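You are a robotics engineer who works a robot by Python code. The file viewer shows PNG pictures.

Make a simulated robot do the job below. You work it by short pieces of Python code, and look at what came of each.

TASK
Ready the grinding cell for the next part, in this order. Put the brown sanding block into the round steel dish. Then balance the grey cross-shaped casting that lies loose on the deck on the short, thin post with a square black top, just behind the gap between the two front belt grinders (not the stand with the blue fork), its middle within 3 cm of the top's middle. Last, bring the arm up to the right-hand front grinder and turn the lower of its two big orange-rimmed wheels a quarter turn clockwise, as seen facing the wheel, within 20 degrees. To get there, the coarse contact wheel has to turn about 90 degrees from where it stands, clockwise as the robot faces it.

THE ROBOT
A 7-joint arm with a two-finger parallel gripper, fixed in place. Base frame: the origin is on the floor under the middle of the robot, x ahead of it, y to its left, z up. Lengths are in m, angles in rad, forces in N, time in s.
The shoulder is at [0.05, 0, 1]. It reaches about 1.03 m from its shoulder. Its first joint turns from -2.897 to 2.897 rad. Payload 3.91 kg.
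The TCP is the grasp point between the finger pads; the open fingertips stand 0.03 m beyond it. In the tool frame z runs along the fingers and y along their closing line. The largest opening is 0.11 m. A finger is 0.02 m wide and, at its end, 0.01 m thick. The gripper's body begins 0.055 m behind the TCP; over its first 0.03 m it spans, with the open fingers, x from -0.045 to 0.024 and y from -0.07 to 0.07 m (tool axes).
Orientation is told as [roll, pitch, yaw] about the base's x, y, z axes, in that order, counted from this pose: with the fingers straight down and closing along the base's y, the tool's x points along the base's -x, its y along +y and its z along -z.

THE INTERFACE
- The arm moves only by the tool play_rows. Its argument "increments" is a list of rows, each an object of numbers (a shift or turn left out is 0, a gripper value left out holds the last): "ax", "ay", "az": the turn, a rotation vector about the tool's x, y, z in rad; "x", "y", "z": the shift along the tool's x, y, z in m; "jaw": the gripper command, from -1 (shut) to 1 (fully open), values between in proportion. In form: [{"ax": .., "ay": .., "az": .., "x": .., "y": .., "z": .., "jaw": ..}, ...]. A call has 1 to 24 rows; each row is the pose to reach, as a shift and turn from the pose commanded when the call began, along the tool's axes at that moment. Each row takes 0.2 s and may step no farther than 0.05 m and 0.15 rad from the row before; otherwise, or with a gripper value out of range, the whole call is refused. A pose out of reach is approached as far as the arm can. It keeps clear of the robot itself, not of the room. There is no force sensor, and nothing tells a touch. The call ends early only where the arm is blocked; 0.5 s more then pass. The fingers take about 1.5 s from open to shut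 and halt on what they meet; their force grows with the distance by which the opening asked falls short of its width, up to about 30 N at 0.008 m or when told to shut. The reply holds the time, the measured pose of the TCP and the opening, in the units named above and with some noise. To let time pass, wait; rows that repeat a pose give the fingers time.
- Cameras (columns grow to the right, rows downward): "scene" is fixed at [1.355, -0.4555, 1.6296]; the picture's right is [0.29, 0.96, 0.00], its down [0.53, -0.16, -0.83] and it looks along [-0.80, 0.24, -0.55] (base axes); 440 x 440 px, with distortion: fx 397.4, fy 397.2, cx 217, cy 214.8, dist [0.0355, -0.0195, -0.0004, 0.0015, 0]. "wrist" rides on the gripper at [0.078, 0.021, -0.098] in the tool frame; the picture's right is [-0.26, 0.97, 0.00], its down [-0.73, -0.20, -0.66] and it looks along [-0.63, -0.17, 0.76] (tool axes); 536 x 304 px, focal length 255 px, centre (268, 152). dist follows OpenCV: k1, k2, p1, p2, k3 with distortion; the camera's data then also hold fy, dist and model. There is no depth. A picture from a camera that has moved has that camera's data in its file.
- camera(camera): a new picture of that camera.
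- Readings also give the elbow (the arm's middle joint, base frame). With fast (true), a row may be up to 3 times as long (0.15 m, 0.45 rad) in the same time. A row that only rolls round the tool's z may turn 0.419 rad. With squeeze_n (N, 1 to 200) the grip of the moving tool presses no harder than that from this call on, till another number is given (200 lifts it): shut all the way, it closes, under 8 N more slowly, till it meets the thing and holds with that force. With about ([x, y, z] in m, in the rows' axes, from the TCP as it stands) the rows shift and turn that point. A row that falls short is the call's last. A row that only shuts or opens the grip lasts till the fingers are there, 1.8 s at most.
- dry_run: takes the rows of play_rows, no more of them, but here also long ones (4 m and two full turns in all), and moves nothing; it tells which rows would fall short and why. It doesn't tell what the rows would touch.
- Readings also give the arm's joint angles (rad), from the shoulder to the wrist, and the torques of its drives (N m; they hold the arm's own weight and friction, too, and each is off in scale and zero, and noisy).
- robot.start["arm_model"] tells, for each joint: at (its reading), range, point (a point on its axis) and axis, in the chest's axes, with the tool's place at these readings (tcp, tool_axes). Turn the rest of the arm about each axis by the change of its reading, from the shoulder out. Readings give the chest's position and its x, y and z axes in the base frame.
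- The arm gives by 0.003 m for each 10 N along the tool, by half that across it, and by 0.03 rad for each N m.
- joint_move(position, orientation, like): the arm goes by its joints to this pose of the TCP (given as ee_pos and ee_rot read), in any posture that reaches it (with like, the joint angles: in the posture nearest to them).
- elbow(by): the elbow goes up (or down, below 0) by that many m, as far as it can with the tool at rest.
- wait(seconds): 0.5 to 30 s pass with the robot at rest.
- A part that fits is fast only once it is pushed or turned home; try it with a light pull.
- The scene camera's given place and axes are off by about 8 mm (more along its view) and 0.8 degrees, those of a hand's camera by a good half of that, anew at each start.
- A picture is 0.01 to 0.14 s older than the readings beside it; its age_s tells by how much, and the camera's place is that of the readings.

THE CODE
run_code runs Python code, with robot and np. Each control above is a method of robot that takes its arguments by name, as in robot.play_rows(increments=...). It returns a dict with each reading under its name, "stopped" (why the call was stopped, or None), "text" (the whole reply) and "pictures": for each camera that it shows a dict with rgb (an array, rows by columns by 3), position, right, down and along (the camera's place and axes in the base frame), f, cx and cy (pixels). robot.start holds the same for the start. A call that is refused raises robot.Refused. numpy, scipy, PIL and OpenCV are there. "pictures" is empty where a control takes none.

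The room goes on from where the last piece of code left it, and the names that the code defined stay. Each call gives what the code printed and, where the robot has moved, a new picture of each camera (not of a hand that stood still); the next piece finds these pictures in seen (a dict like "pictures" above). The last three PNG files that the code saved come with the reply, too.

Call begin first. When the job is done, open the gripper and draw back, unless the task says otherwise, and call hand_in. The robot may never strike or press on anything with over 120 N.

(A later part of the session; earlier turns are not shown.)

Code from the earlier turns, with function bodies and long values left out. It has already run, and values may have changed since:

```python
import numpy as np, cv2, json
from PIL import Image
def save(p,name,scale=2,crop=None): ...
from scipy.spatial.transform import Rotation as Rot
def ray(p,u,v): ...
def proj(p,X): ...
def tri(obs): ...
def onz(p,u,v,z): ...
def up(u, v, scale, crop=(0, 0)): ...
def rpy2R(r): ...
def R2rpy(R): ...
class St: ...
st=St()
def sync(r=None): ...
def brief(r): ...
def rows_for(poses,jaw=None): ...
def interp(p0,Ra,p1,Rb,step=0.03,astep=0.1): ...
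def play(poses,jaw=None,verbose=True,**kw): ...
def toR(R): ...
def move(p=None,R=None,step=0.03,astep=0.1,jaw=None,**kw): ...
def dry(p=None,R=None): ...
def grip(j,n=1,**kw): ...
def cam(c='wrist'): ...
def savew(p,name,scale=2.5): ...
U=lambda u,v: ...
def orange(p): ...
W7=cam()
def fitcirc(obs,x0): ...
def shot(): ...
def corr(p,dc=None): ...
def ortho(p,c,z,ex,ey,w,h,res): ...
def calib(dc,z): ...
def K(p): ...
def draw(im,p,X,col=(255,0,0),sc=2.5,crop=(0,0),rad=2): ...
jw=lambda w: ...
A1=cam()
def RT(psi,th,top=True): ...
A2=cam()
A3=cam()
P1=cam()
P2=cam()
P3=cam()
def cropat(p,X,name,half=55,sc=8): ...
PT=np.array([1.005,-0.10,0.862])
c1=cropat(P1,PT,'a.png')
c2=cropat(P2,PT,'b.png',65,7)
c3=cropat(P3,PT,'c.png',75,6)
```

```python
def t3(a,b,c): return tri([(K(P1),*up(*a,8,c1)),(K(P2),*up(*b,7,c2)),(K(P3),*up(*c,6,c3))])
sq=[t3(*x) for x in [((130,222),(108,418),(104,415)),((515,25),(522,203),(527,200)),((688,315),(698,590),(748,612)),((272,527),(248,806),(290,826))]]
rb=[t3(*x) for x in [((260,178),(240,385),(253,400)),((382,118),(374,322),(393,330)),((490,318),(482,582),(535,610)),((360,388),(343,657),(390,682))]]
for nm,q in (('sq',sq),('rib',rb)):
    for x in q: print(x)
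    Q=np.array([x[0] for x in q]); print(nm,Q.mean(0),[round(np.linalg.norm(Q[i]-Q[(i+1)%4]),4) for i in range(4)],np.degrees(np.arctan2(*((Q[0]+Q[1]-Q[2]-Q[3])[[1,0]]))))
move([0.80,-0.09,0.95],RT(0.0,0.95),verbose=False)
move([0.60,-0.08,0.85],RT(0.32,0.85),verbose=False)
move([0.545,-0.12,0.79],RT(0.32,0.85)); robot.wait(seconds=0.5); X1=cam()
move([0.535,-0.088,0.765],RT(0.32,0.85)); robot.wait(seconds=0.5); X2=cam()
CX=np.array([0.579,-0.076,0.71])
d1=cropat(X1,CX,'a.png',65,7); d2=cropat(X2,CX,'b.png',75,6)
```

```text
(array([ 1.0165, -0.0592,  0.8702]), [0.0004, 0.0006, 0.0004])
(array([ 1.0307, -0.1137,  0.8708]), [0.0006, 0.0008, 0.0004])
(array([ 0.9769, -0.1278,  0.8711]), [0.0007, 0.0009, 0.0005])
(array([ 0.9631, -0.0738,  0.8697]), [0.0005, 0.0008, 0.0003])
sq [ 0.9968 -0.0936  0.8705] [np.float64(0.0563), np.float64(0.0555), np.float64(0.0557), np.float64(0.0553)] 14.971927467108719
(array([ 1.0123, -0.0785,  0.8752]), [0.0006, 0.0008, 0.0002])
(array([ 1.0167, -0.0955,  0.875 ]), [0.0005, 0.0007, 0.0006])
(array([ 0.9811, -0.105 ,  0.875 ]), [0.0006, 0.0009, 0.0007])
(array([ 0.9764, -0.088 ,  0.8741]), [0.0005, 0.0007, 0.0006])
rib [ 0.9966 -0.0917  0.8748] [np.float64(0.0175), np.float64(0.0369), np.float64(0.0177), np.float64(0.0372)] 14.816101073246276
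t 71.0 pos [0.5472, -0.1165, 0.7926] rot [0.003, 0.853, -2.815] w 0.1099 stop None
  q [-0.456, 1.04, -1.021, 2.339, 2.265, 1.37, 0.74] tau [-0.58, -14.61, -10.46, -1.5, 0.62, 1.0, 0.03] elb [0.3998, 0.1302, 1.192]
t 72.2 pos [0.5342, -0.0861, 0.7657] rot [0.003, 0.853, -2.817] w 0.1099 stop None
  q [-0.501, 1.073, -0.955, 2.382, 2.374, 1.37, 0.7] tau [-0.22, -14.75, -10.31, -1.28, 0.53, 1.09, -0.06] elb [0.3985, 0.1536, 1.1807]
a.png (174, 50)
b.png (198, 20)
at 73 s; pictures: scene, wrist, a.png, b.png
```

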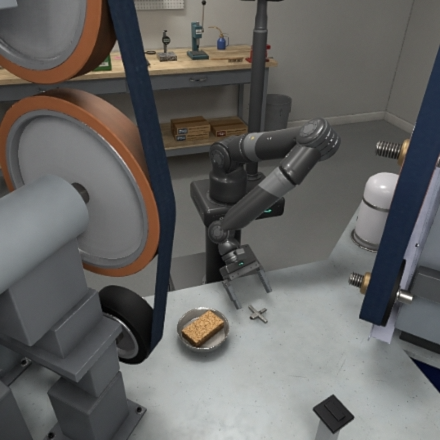

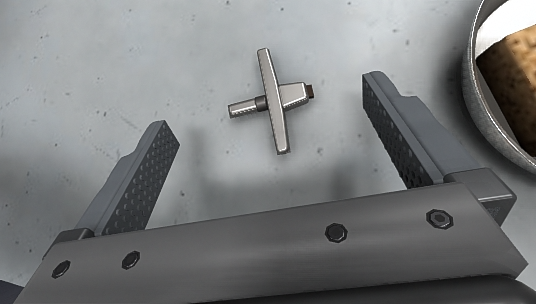

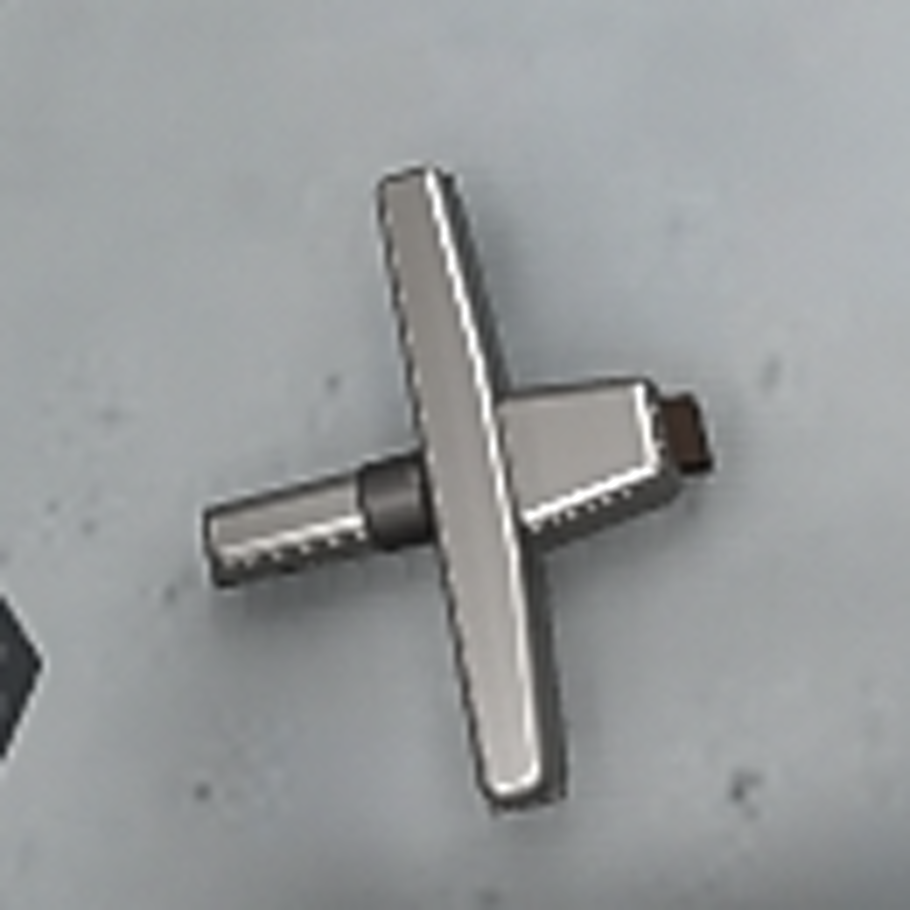

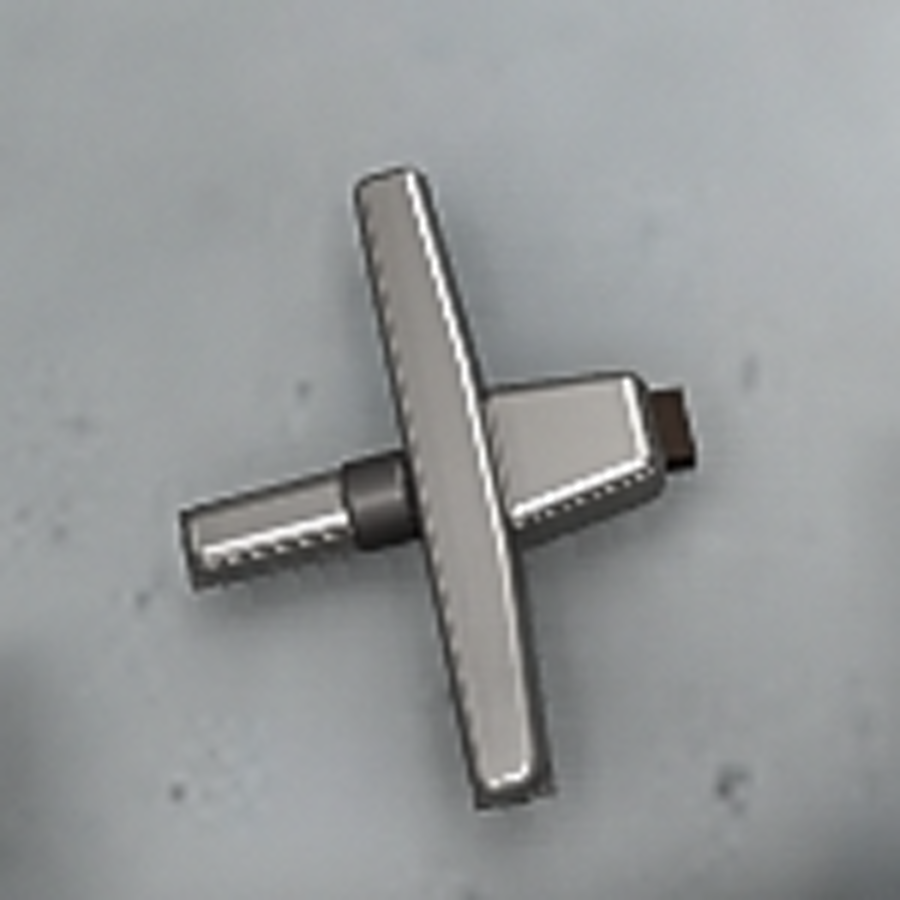

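```python
def t2(a,b,w7=None):
    ob=[(K(X1),*up(*a,7,d1)),(K(X2),*up(*b,6,d2))]
    r=[tri(ob)]
    if w7: r.append(tri(ob+[(K(W7),*up(*w7,8,(220,60)))]))
    return r
print('speck',t2((743,786),(732,783),(597,14)))
print('speck',t2((203,792),(179,792)))
print('speck',t2((333,382),(303,388),(622,528)))
print('far top',t2((407,175),(385,175),(578,778)))
print('near top',t2((513,792),(505,785),(172,205)))
print('stem end',t2((222,538),(198,540),(655,345)))
print('body end',t2((648,425),(638,418),(215,615)))
print('near bottom corner',t2((563,798),(553,793),(135,205)))
o,_=ortho(K(X2),CX,0.711,np.array([0,-1.,0]),np.array([-1.,0,0]),600,600,0.0002); Image.fromarray(o).save('a.png')
```

```text
speck [(array([ 0.5461, -0.113 ,  0.6933]), [0.0001, 0.0001]), (array([ 0.5669, -0.0801,  0.5077]), [0.0095, 0.031, 0.0347])]
speck [(array([ 0.5357, -0.0413,  0.6914]), [0.0001, 0.0001])]
speck [(array([ 0.5925, -0.0494,  0.6915]), [0.0002, 0.0002]), (array([ 0.5894, -0.0534,  0.7017]), [0.0006, 0.0009, 0.0004])]
far top [(array([ 0.6172, -0.0597,  0.7034]), [0.0002, 0.0002]), (array([ 0.6128, -0.0633,  0.7131]), [0.0007, 0.001, 0.0004])]
near top [(array([ 0.5411, -0.0864,  0.7019]), [0.0001, 0.0001]), (array([ 0.5408, -0.0888,  0.7129]), [0.0008, 0.0011, 0.0011])]
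stem end [(array([ 0.5689, -0.04  ,  0.6964]), [0.0001, 0.0001]), (array([ 0.5663, -0.0462,  0.7104]), [0.0008, 0.0012, 0.0008])]
body end [(array([ 0.5878, -0.0962,  0.7032]), [0.0001, 0.0001]), (array([ 0.5856, -0.0976,  0.7108]), [0.0005, 0.0008, 0.0004])]
near bottom corner [(array([ 0.5413, -0.0919,  0.6985]), [0.0, 0.0]), (array([ 0.5412, -0.0935,  0.7077]), [0.0007, 0.001, 0.0011])]
at 73 s; pictures: a.png
```

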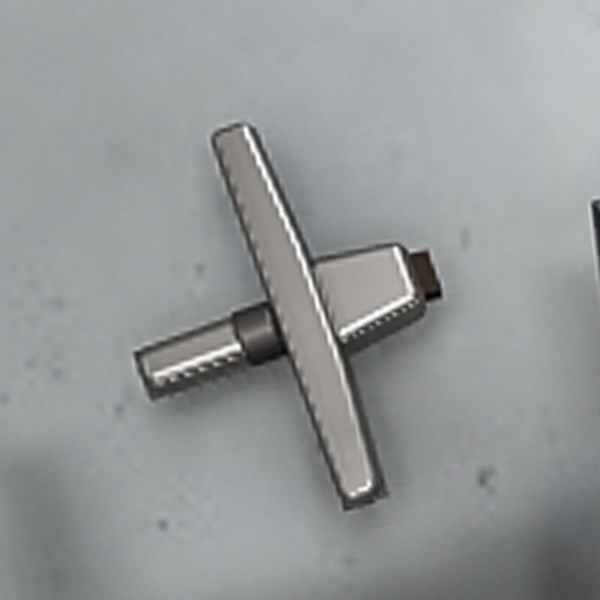

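```python
TH=0.85; psi=np.radians(19.3); dv=np.array([np.cos(psi),np.sin(psi),0])
CC=np.array([0.5767,-0.0757,0.0]); GP=CC-0.0365*dv
grip(jw(0.032),1,verbose=False)
move([GP[0],GP[1],0.75],RT(psi,TH),step=0.015)
move([GP[0],GP[1],0.737],step=0.007); robot.wait(seconds=0.5)
X3=cam(); save(X3,'a.png',5,(170,20,380,220))
save(cam('scene'),'b.png',8,(205,250,305,345))
```

```text
t 76.1 pos [0.5419, -0.0839, 0.7515] rot [0.002, 0.856, -2.801] w 0.0319 stop None
  q [-0.482, 1.101, -0.923, 2.353, 2.388, 1.372, 0.688] tau [-0.56, -14.94, -10.16, -0.7, 0.72, 1.13, -0.04] elb [0.4061, 0.1515, 1.1692]
t 76.8 pos [0.5436, -0.085, 0.7403] rot [0.002, 0.856, -2.803] w 0.0319 stop None
  q [-0.473, 1.131, -0.908, 2.34, 2.412, 1.384, 0.684] tau [-0.8, -15.66, -10.12, -1.11, 0.67, 0.86, 0.01] elb [0.4128, 0.1507, 1.157]
at 77 s; pictures: scene, wrist, a.png, b.png
```

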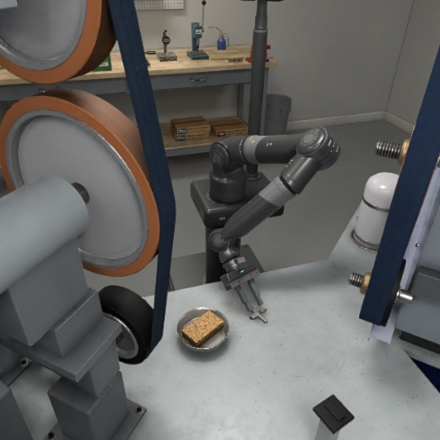

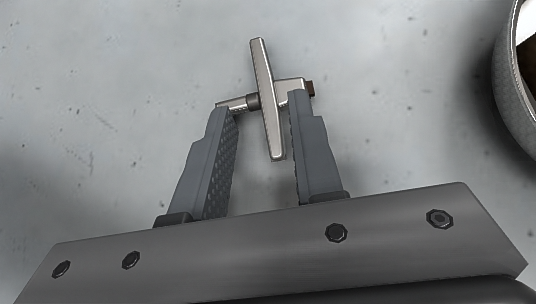

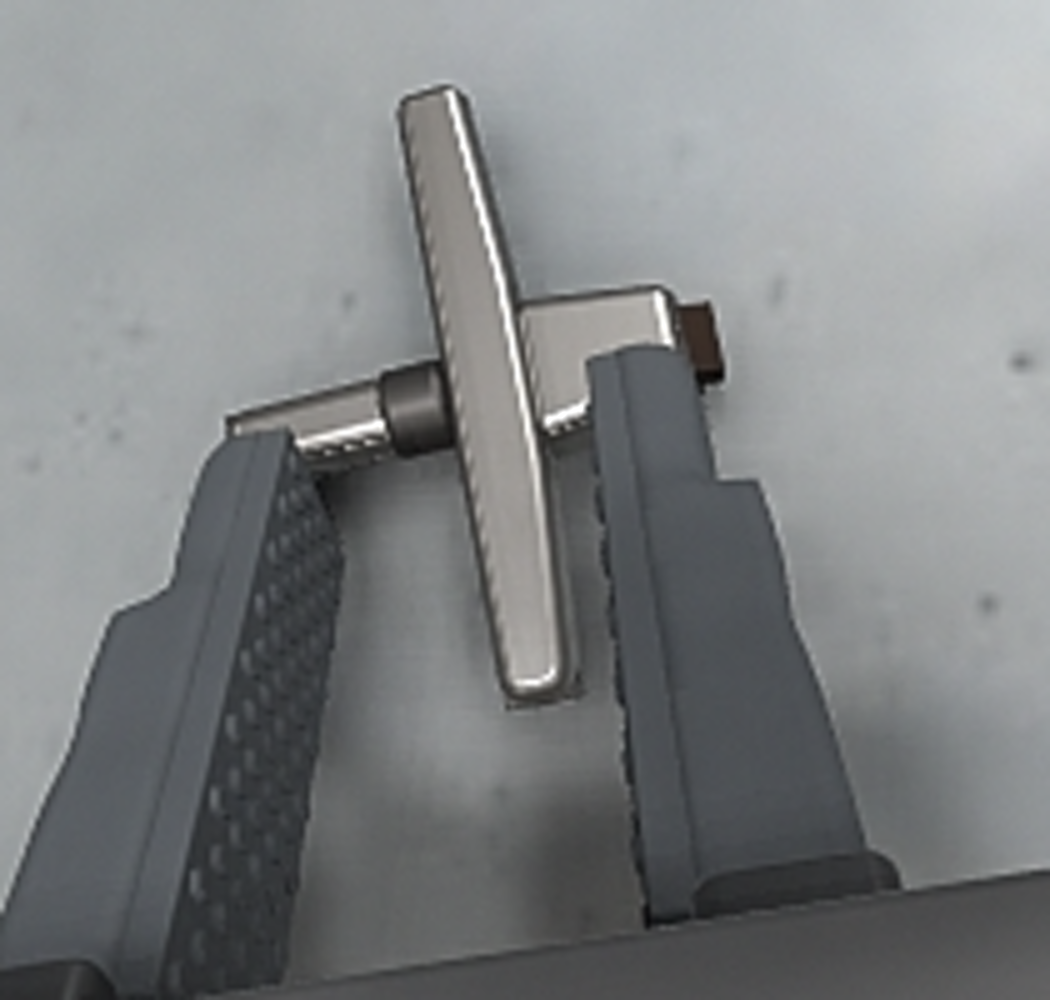

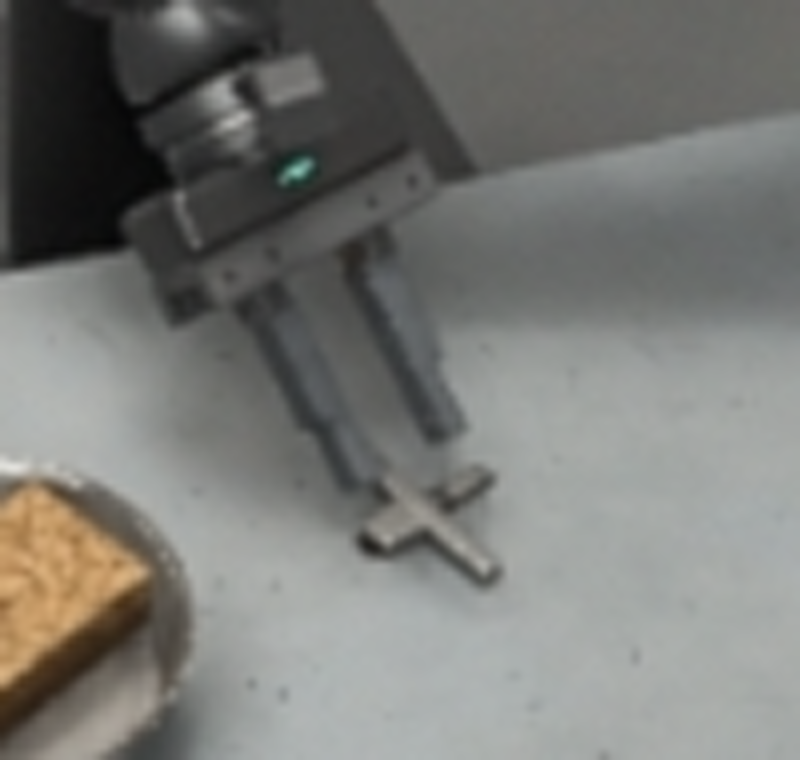

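```python
def meas(n=3):
    P=[];Rs=[]
    for i in range(n):
        r=robot.wait(seconds=0.5); P.append(r['ee_pos']); Rs.append(rpy2R(r['ee_rot']))
    st.last=r
    return np.mean(P,0),Rot.from_matrix(np.array(Rs)).mean().as_matrix()
pm,Rm=meas(); print(pm,R2rpy(Rm))
X3=cam()
# nominal camera in tool frame from this picture
Mc=np.stack([X3['right'],X3['down'],X3['along']],1); print(Rm.T@(X3['position']-pm)); print(Rm.T@Mc)
TC=dict(position=Rm.T@(X3['position']-pm),right=Rm.T@X3['right'],down=Rm.T@X3['down'],along=Rm.T@X3['along'],f=X3['f'],cx=X3['cx'],cy=X3['cy'])
for nm,c in (('nom',TC),('cor',corr(TC))):
    print(nm)
    for lab,o in (('L up',[(-0.016,up(290,432,5,(170,20))),(-0.055,U(411,300))]),('L lo',[(-0.016,up(345,548,5,(170,20))),(-0.055,U(449,362))]),('R up',[(0.016,up(590,360,5,(170,20))),(0.055,U(905,186))])):
        ob=[]
        for y,uv in o:
            q=dict(c); q['position']=np.array(c['position'])-np.array([0,y,0]); ob.append((q,*uv))
        print(lab,tri(ob))
for nm,uv in (('far',(430,92)),('near',(535,690))):
    X=onz(K(X3),*up(*uv,5,(170,20)),0.712); print(nm,X,Rm.T@(X-pm))
```

```text
[ 0.5437 -0.0846  0.7405] [ 0.002  0.856 -2.803]
[ 0.0773  0.0207 -0.0973]
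[[-0.2591 -0.7289 -0.6337]
 [ 0.9658 -0.1966 -0.1687]
 [-0.0016 -0.6559  0.7548]]
nom
L up (array([ 0.0123, -0.0039,  0.0266]), [0.0005, 0.0005])
L lo (array([-0.0045, -0.0029,  0.025 ]), [0.0006, 0.0006])
R up (array([ 0.0107, -0.002 ,  0.0283]), [0.0001, 0.0001])
cor
L up (array([ 0.009 , -0.0007,  0.0285]), [0.0003, 0.0003])
L lo (array([-0.0077,  0.0004,  0.0268]), [0.0007, 0.0007])
R up (array([0.008 , 0.0012, 0.0302]), [0.0, 0.0])
far [ 0.6138 -0.0632  0.712 ] [0.0265 0.003  0.074 ]
near [ 0.5407 -0.0889  0.712 ] [-0.0243  0.0031  0.0154]
at 79 s; pictures: scene, wrist
```

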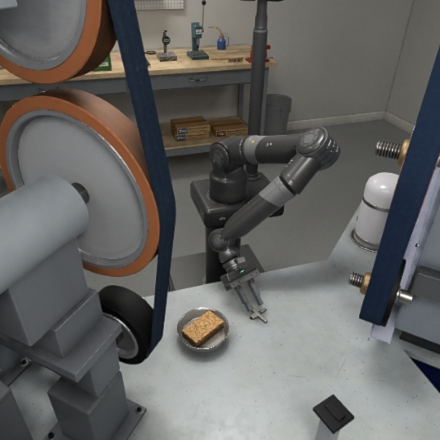

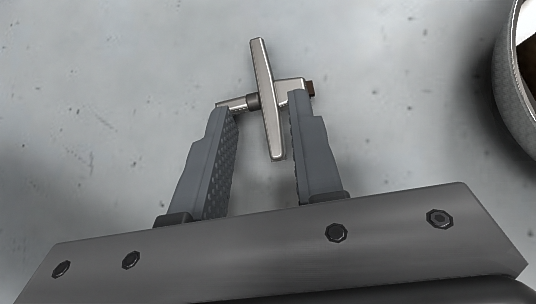

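```python
def servo(target,R=None,it=3,tol=0.0009,maxoff=0.006,step=0.008):
    target=np.array(target,float)
    for i in range(it):
        pm,Rm=meas(2); e=target-pm
        if np.abs(e).max()<tol: break
        c=st.p+e*(1.0 if i==0 else 0.8); off=np.clip(c-target,-maxoff,maxoff)
        move(target+off,R,step=step,verbose=False)
    pm,Rm=meas(2); print('servo',pm,'err',pm-target,'cmd off',st.p-target,'rpy',R2rpy(Rm),'tau',st.last['joint torques']); return pm,Rm
GP=np.array([0.5772,-0.0760,0])-0.036*dv
servo([GP[0],GP[1],0.735])
servo([GP[0],GP[1],0.7285])
X4=cam(); save(X4,'a.png',5,(170,20,380,220))
save(cam('scene'),'b.png',8,(205,250,305,345))
```

```text
servo [ 0.5431 -0.0883  0.7345] err [-0.0001 -0.0004 -0.0005] cmd off [-0.0014 -0.0032 -0.0035] rpy [ 0.002  0.856 -2.803] tau [0.04, -15.18, -10.48, -0.86, 0.58, 1.05, -0.01]
servo [ 0.5429 -0.0879  0.7289] err [-0.0003 -0.      0.0004] cmd off [-0.0013 -0.0028 -0.003 ] rpy [ 0.002  0.856 -2.803] tau [-0.05, -15.25, -10.43, -0.62, 0.58, 1.03, 0.0]
at 86 s; pictures: scene, wrist, a.png, b.png
```

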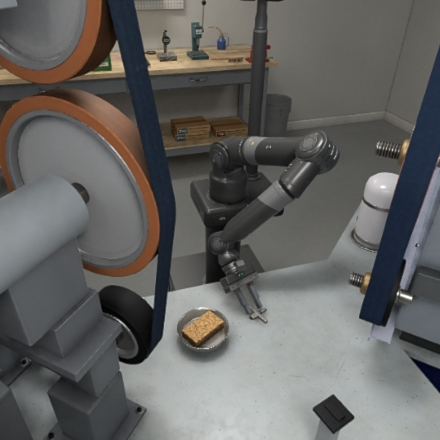

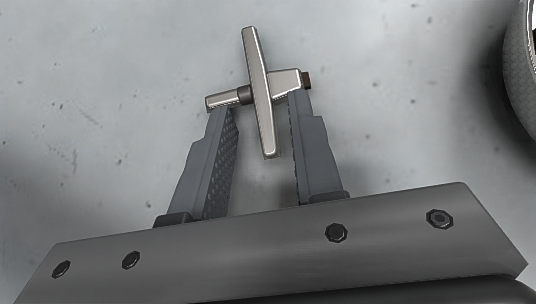

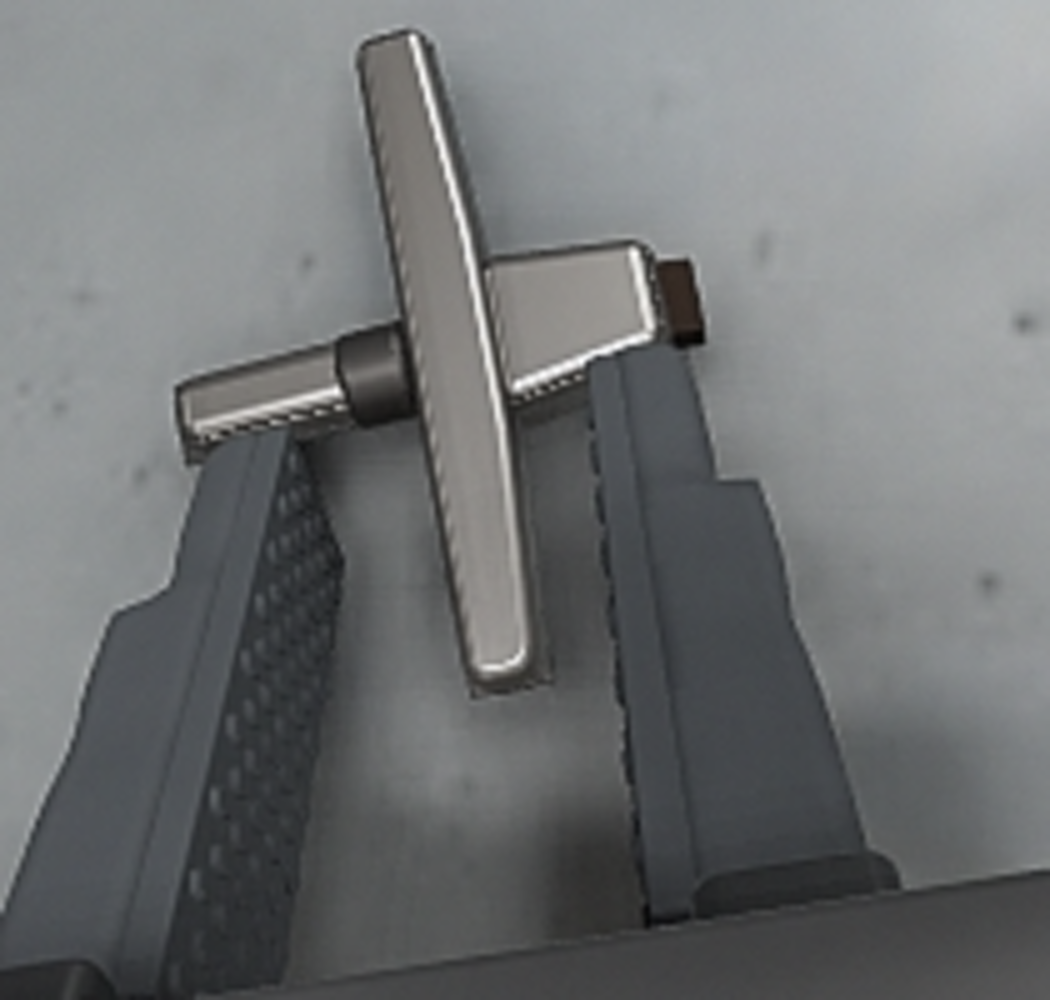

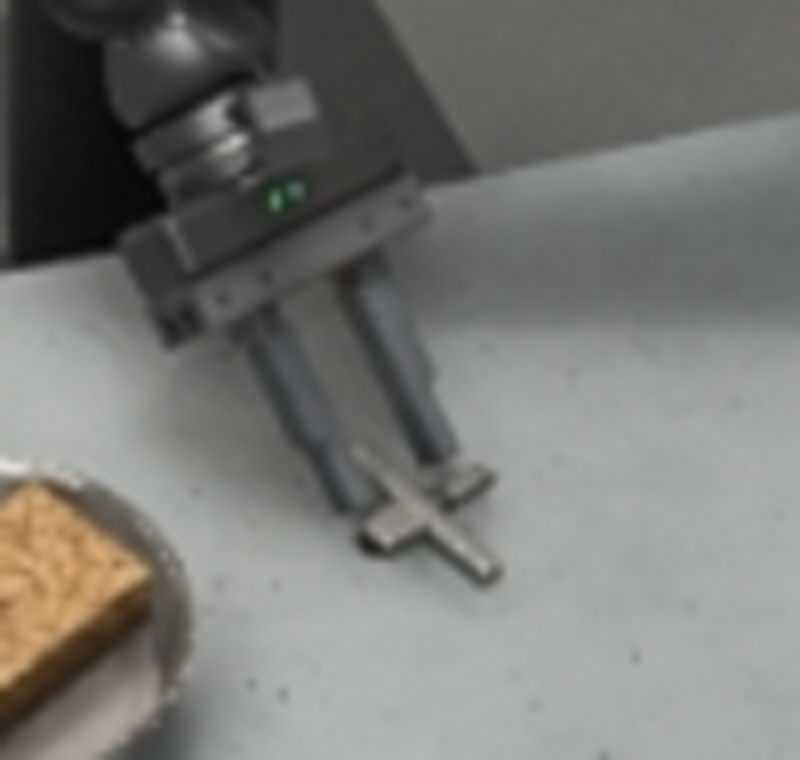

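```python
move(st.p+np.array([0,0,-0.0017]),step=0.004); pg,Rg=meas(2); print(pg)
grip(jw(0.018),1,verbose=False,squeeze_n=200)
grip(-1,1,squeeze_n=30); pg,Rg=meas(3); print(pg,R2rpy(Rg),st.last['width'],st.last['joint torques'])
X5=cam()
move(st.p+np.array([0,0,0.03]),step=0.006); robot.wait(seconds=1.0); X6=cam()
cr=lambda p:np.asarray(p['rgb'])[10:200,180:350]
save(np.hstack([cr(X5),cr(X6)]),'a.png',4)
save(cam('scene'),'b.png',8,(205,250,305,345))
```

```text
t 86.5 pos [0.5439, -0.0868, 0.7273] rot [0.002, 0.856, -2.803] w 0.032 stop None
  q [-0.454, 1.159, -0.883, 2.327, 2.433, 1.395, 0.668] tau [-0.13, -14.16, -8.55, -0.76, 0.47, 0.55, -0.03] elb [0.4196, 0.1457, 1.1423]
[ 0.5439 -0.0868  0.7273]
t 89.2 pos [0.5429, -0.0885, 0.7261] rot [-0.001, 0.856, -2.806] w 0.0099 stop None
  q [-0.452, 1.157, -0.881, 2.325, 2.433, 1.395, 0.668] tau [-0.37, -14.86, -9.9, -0.47, 0.53, 0.78, -0.07] elb [0.419, 0.1467, 1.1448]
[ 0.5429 -0.0885  0.7261] [-0.001  0.856 -2.806] 0.0099 [-0.15, -14.92, -9.93, -0.44, 0.48, 0.76, 0.0]
t 92.2 pos [0.5444, -0.0872, 0.7548] rot [0.0, 0.857, -2.808] w 0.0099 stop None
  q [-0.478, 1.098, -0.932, 2.346, 2.377, 1.37, 0.696] tau [-0.2, -14.89, -10.95, -1.34, 0.82, 1.15, -0.01] elb [0.4085, 0.1496, 1.1706]
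at 93 s; pictures: scene, wrist, a.png, b.png
```

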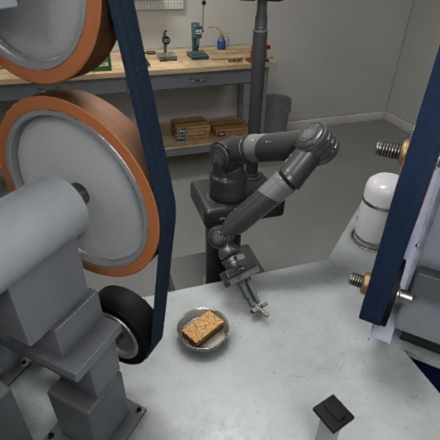

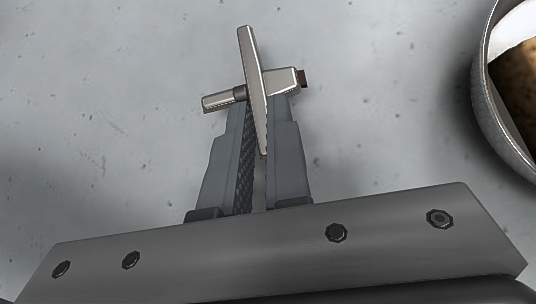

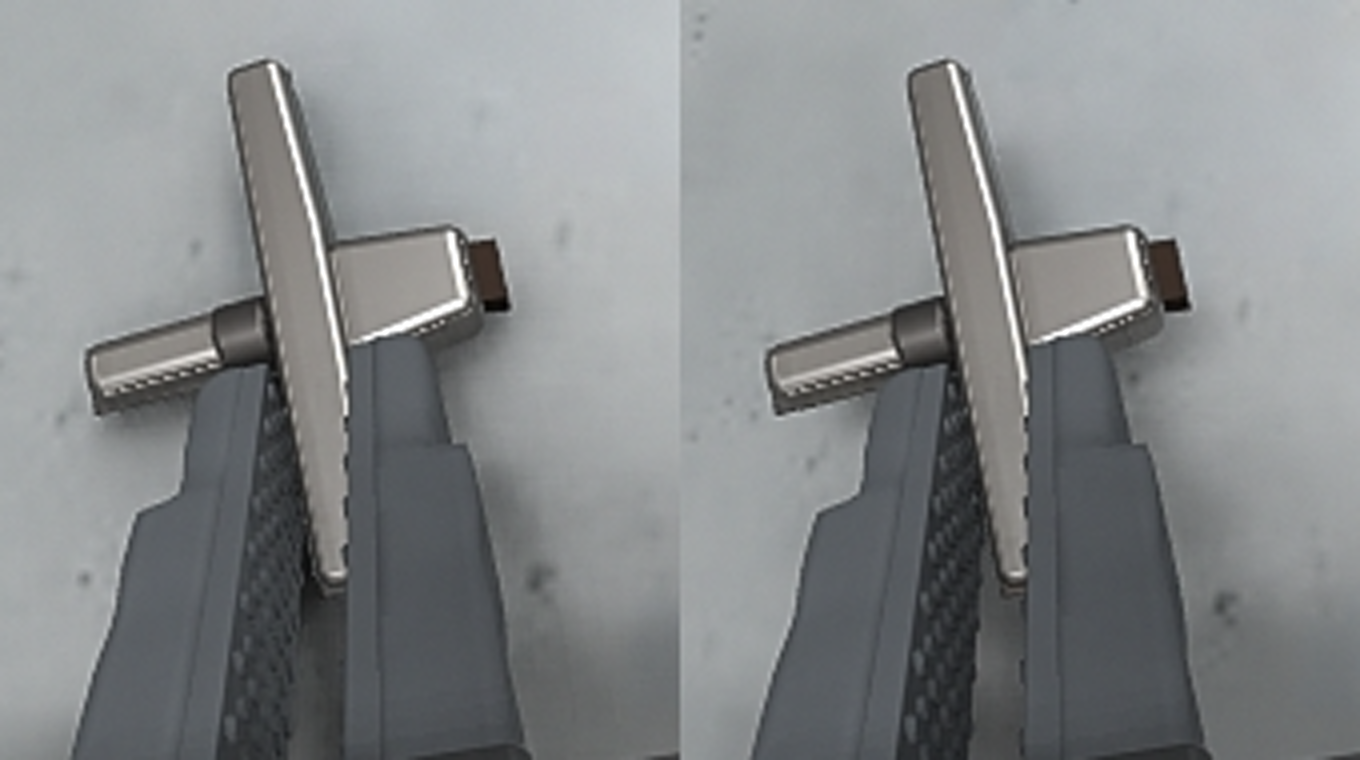

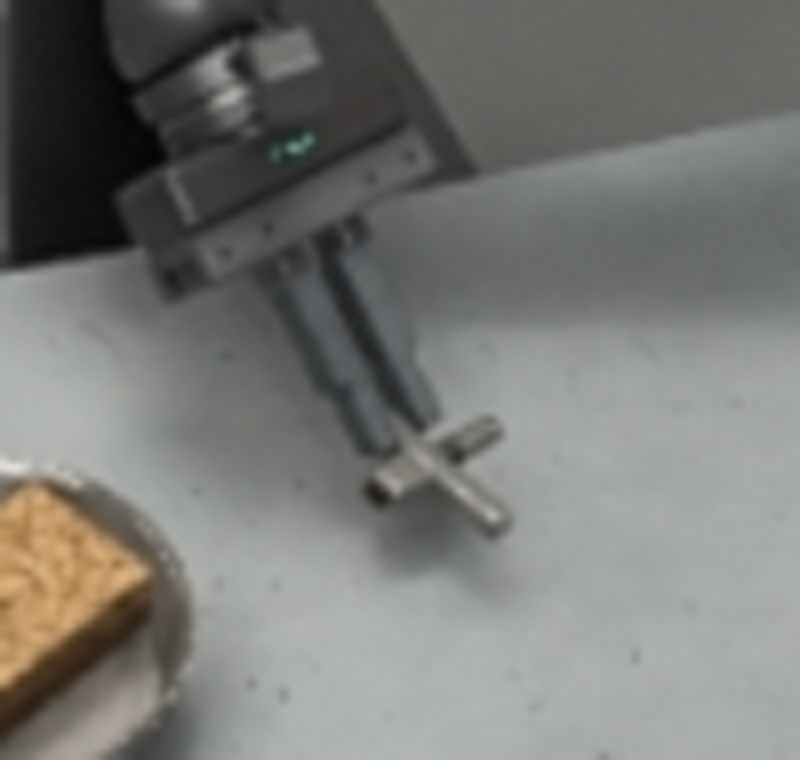

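```python
fa=onz(K(X5),*up(254,66,4,(180,10)),0.712); ne=onz(K(X5),*up(335,582,4,(180,10)),0.712)
cc=(fa+ne)/2; print(fa,ne,cc,np.degrees(np.arctan2(*(fa-ne)[[1,0]])))
offT=Rg.T@(np.array([cc[0],cc[1],0.700])-pg); print('bottom centre in tool',offT)
psi2=np.radians(14.5); RP=RT(psi2,TH)
RIB=np.array([0.9966,-0.0922,0.875])
TP=RIB-RP@offT; print(TP)
dry(TP,RP)
move([0.60,-0.09,0.88],step=0.02,verbose=False)
move([0.82,-0.105,0.945],RP,step=0.02)
move(TP+np.array([0,0,0.035]),RP,step=0.015); robot.wait(seconds=0.5)
Y1=cam(); save(Y1,'a.png',5,(170,10,380,210))
save(cam('scene'),'b.png',8,(280,340,380,440))
```

```text
[ 0.6139 -0.0622  0.712 ] [ 0.5404 -0.0872  0.712 ] [ 0.5771 -0.0747  0.712 ] 18.79536836296497
bottom centre in tool [ 0.0044 -0.0017  0.0449]
[ 0.9615 -0.103   0.9013]
every row is in reach
t 98.0 pos [0.8228, -0.1037, 0.9473] rot [-0.011, 0.851, -2.894] w 0.0099 stop None
  q [-0.431, 1.012, -1.1, 1.534, 1.887, 0.984, 1.581] tau [-0.76, -20.36, -12.93, -5.71, 1.09, -0.02, 0.0] elb [0.3988, 0.1204, 1.206]
t 100.5 pos [0.9629, -0.1021, 0.9382] rot [-0.005, 0.856, -2.888] w 0.0099 stop None
  q [-0.182, 1.262, -1.07, 0.855, 1.766, 0.913, 2.014] tau [-0.26, -25.76, -10.31, -5.36, 0.97, -0.7, -0.05] elb [0.4562, 0.0409, 1.1097]
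at 101 s; pictures: scene, wrist, a.png, b.png
```

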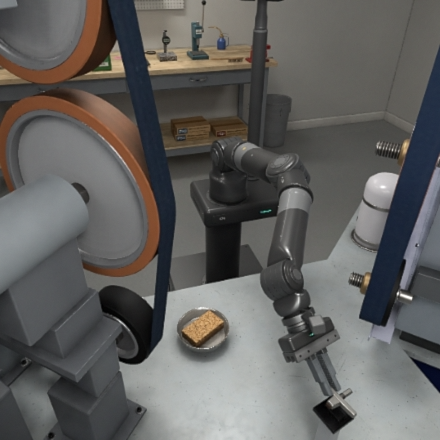

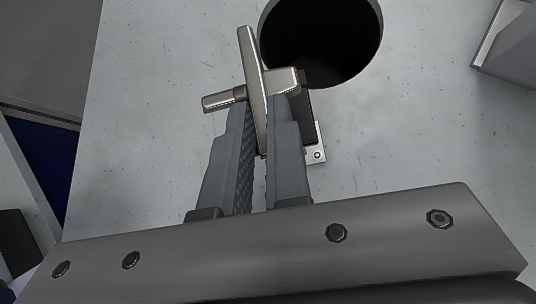

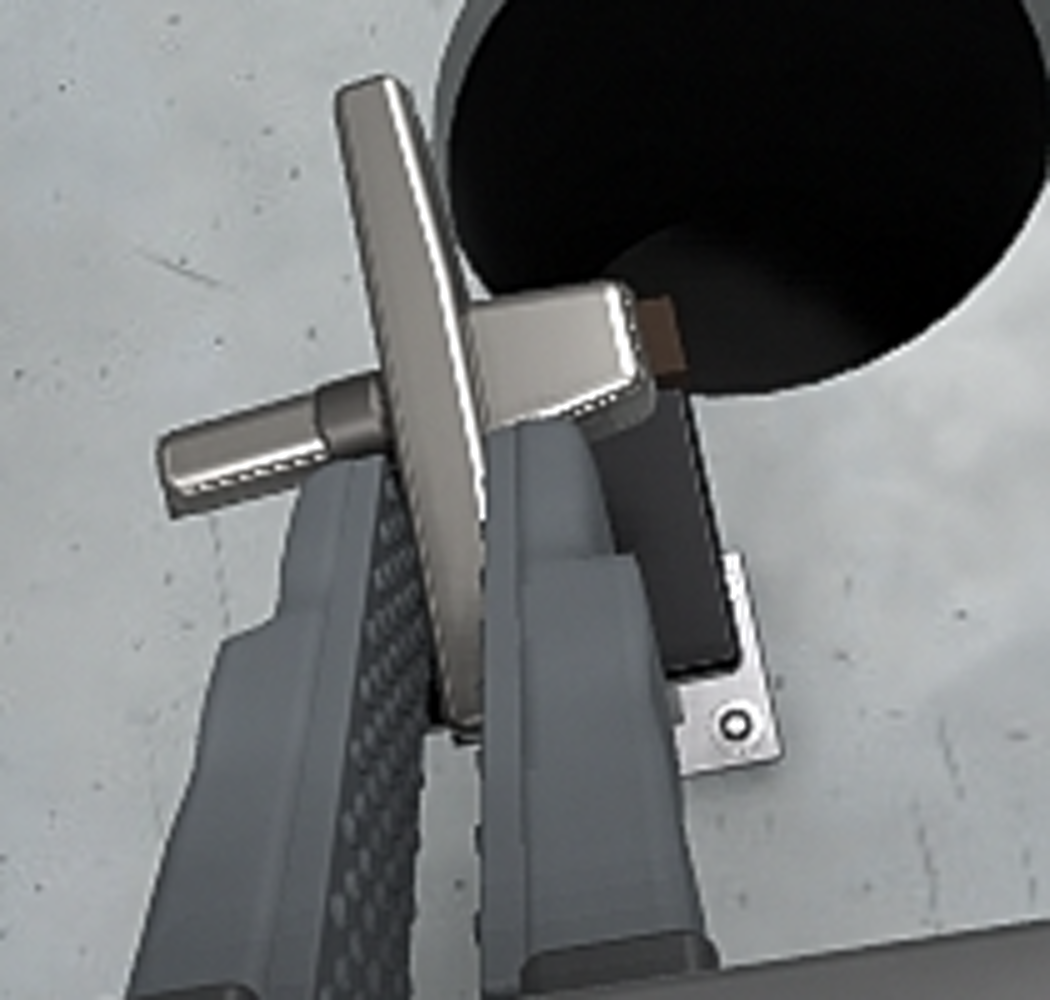

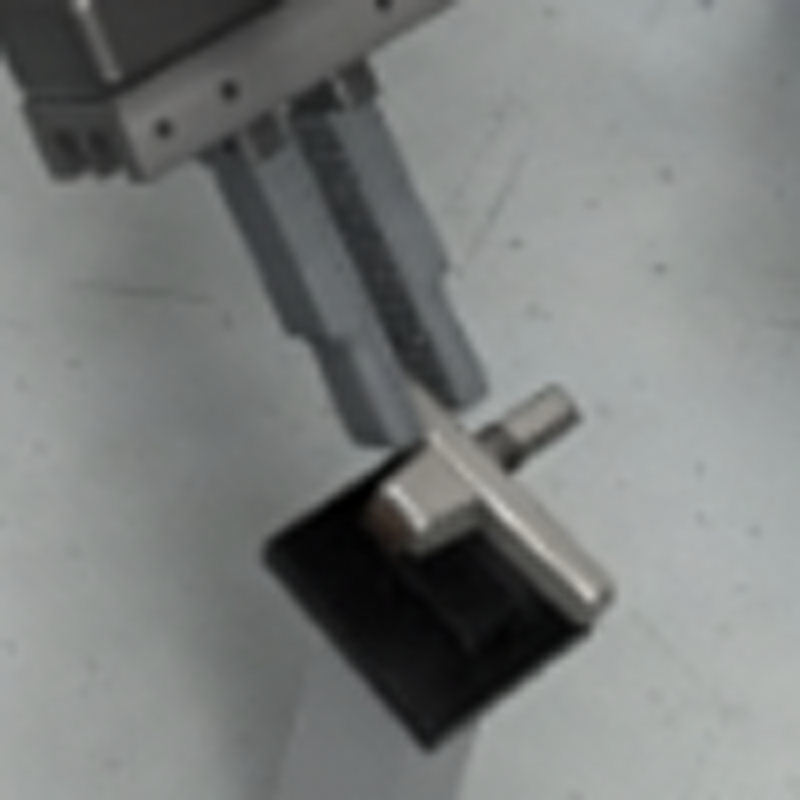

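```python
print(onz(K(Y1),*up(735,657,5,(170,10)),0.8705))
pm,Rm=servo(TP+np.array([0,0,0.009]))
print('cross bottom centre',pm+Rm@offT)
Y2=cam(); im=cv2.resize(np.asarray(Y2['rgb'])[10:210,170:380],None,fx=5,fy=5,interpolation=cv2.INTER_CUBIC)
draw(im,K(Y2),np.array([x[0] for x in sq]),(255,0,0),5,(170,10),4); draw(im,K(Y2),np.array([x[0] for x in rb]),(0,255,0),5,(170,10),4)
Image.fromarray(im).save('a.png')
save(cam('scene'),'b.png',8,(280,340,380,440))
```

```text
[ 0.9765 -0.1286  0.8705]
servo [ 0.9615 -0.1038  0.9102] err [ 0.     -0.0008 -0.0002] cmd off [-0.0009 -0.0014 -0.0028] rpy [-0.005  0.856 -2.888] tau [-0.27, -24.94, -10.55, -5.55, 0.88, -0.51, -0.04]
cross bottom centre [ 0.9967 -0.0927  0.8841]
at 107 s; pictures: scene, wrist, a.png, b.png
```

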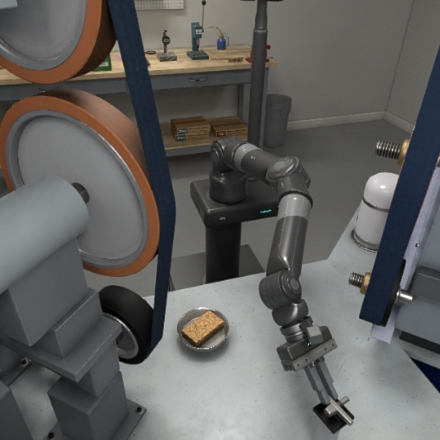

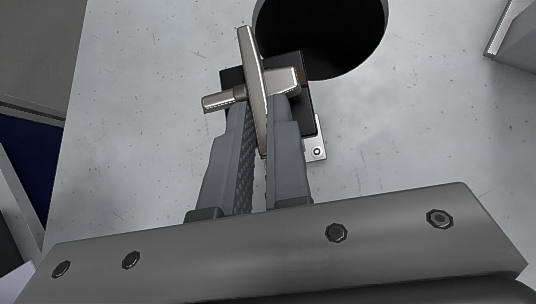

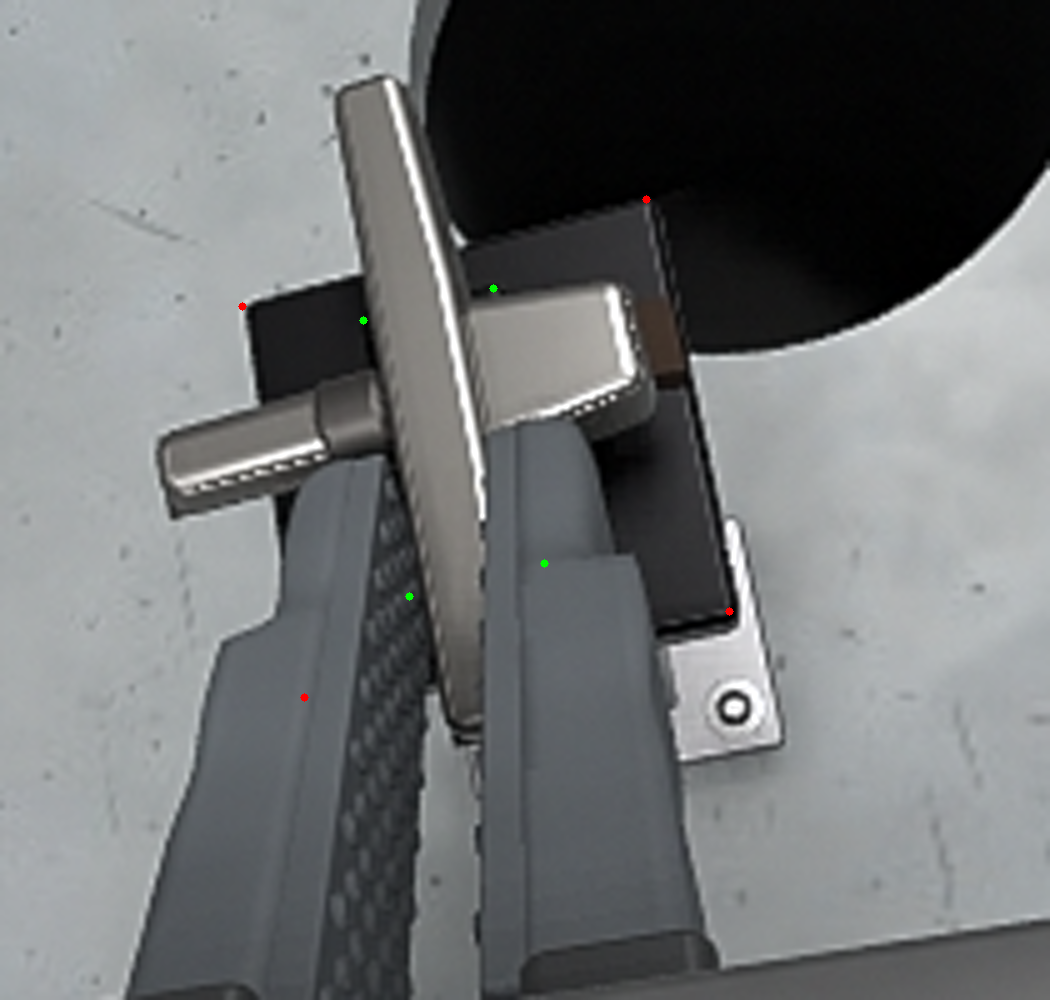

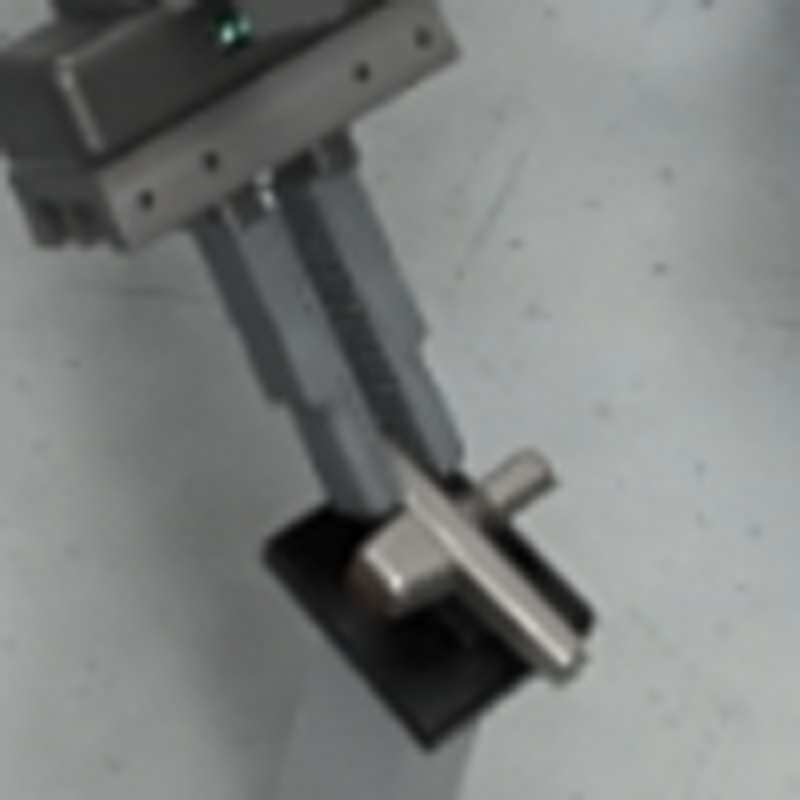

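```python
def probe(d,n,stopf=None):
    for i in range(n):
        move(st.p+d,step=0.004,verbose=False)
        T=[];P=[]
        for k in range(2):
            r=robot.wait(seconds=0.5); T.append(r['joint torques']); P.append(r['ee_pos'])
        st.last=r; T=np.mean(T,0);P=np.mean(P,0); print('cmd',st.p,'pos',P,'tau',T)
        if stopf and stopf(T,P): break
probe(np.array([0,0,-0.002]),7,lambda T,P:T[1]>-23.0)
Y3=cam(); save(Y3,'a.png',5,(170,10,380,210))
save(cam('scene'),'b.png',8,(280,340,380,440))
```

```text
cmd [ 0.9606 -0.1045  0.9055] pos [ 0.9614 -0.1025  0.9082] tau [ -0.33  -25.28  -10.77   -5.705   0.9    -0.52    0.025]
cmd [ 0.9606 -0.1045  0.9035] pos [ 0.9615 -0.1023  0.9064] tau [ -0.355 -25.41  -10.76   -5.54    0.875  -0.505  -0.02 ]
cmd [ 0.9606 -0.1045  0.9015] pos [ 0.9619 -0.1035  0.9038] tau [  0.175 -23.68   -9.735  -4.86    0.545  -0.4     0.005]
cmd [ 0.9606 -0.1045  0.8995] pos [ 0.9629 -0.1039  0.9037] tau [ -0.21  -21.255  -8.79   -4.18    0.13   -0.17   -0.005]
at 113 s; pictures: scene, wrist, a.png, b.png
```

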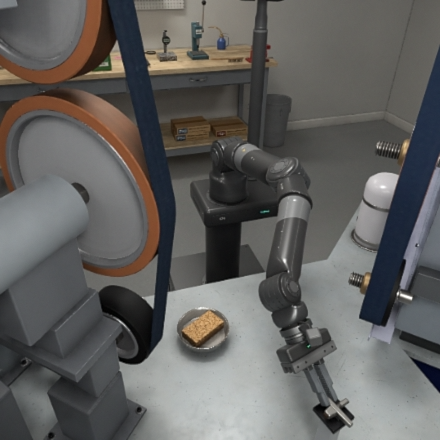

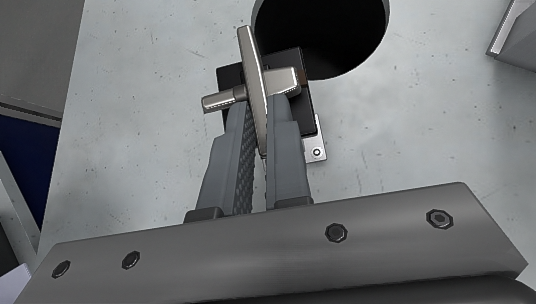

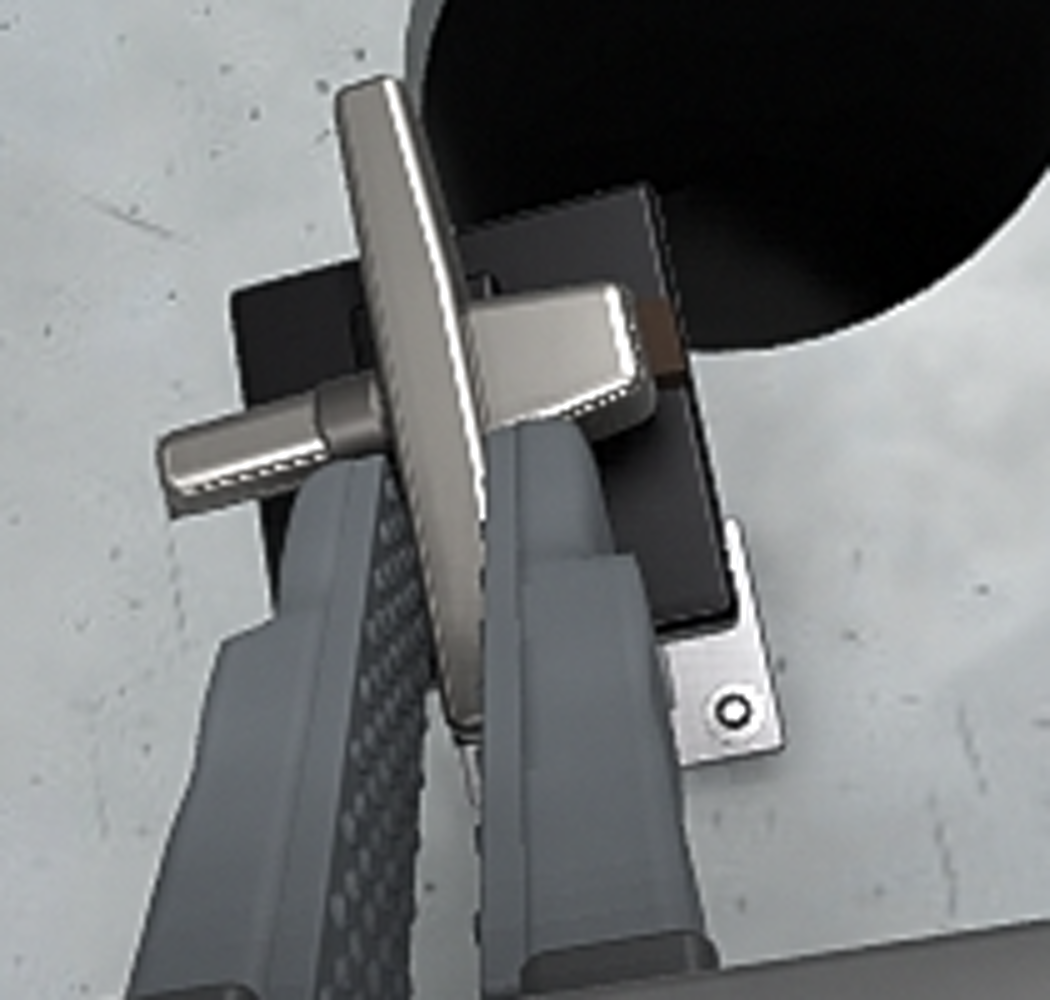

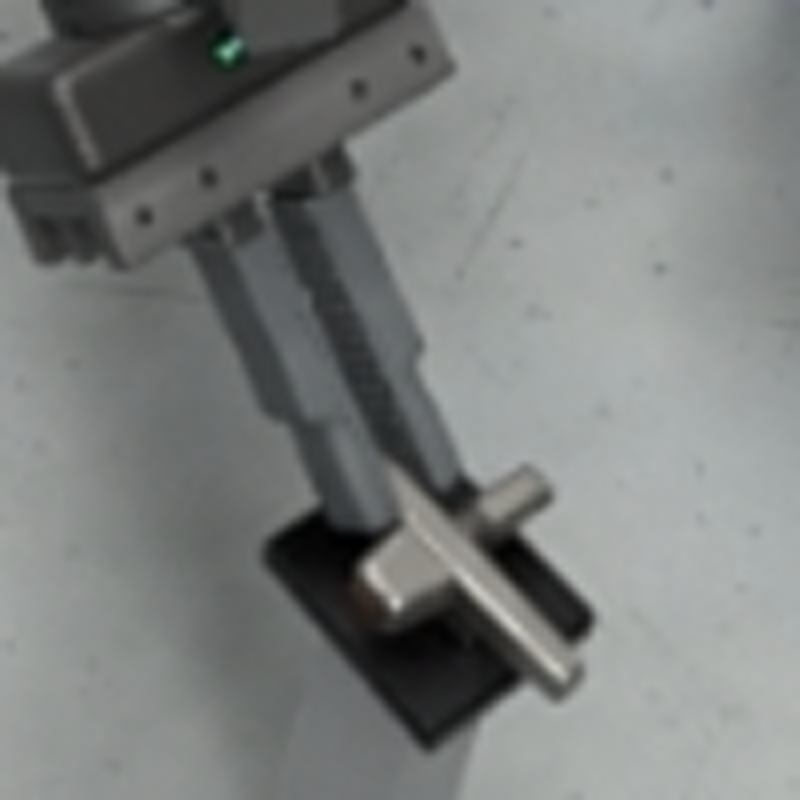

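```python
move(st.p+np.array([0,0,0.0022]),step=0.004)
for w in (0.009,0.013,0.018,0.024,0.030):
    grip(jw(w),1,verbose=False)
robot.wait(seconds=1.0); brief(st.last)
Y4=cam(); save(Y4,'a.png',5,(170,10,380,210))
save(cam('scene'),'b.png',8,(280,340,380,440))
```

```text
t 113.9 pos [0.9629, -0.104, 0.9038] rot [-0.001, 0.858, -2.886] w 0.0099 stop None
  q [-0.183, 1.295, -1.052, 0.876, 1.817, 0.885, 1.958] tau [-0.42, -22.41, -10.12, -4.54, 0.46, -0.22, -0.04] elb [0.458, 0.0406, 1.0974]
t 117.9 pos [0.9618, -0.1022, 0.9031] rot [-0.008, 0.856, -2.891] w 0.0297 stop None
  q [-0.182, 1.297, -1.049, 0.871, 1.81, 0.888, 1.965] tau [-0.17, -24.27, -10.27, -5.05, 0.72, -0.4, 0.01] elb [0.4603, 0.038, 1.0949]
at 119 s; pictures: scene, wrist, a.png, b.png
```

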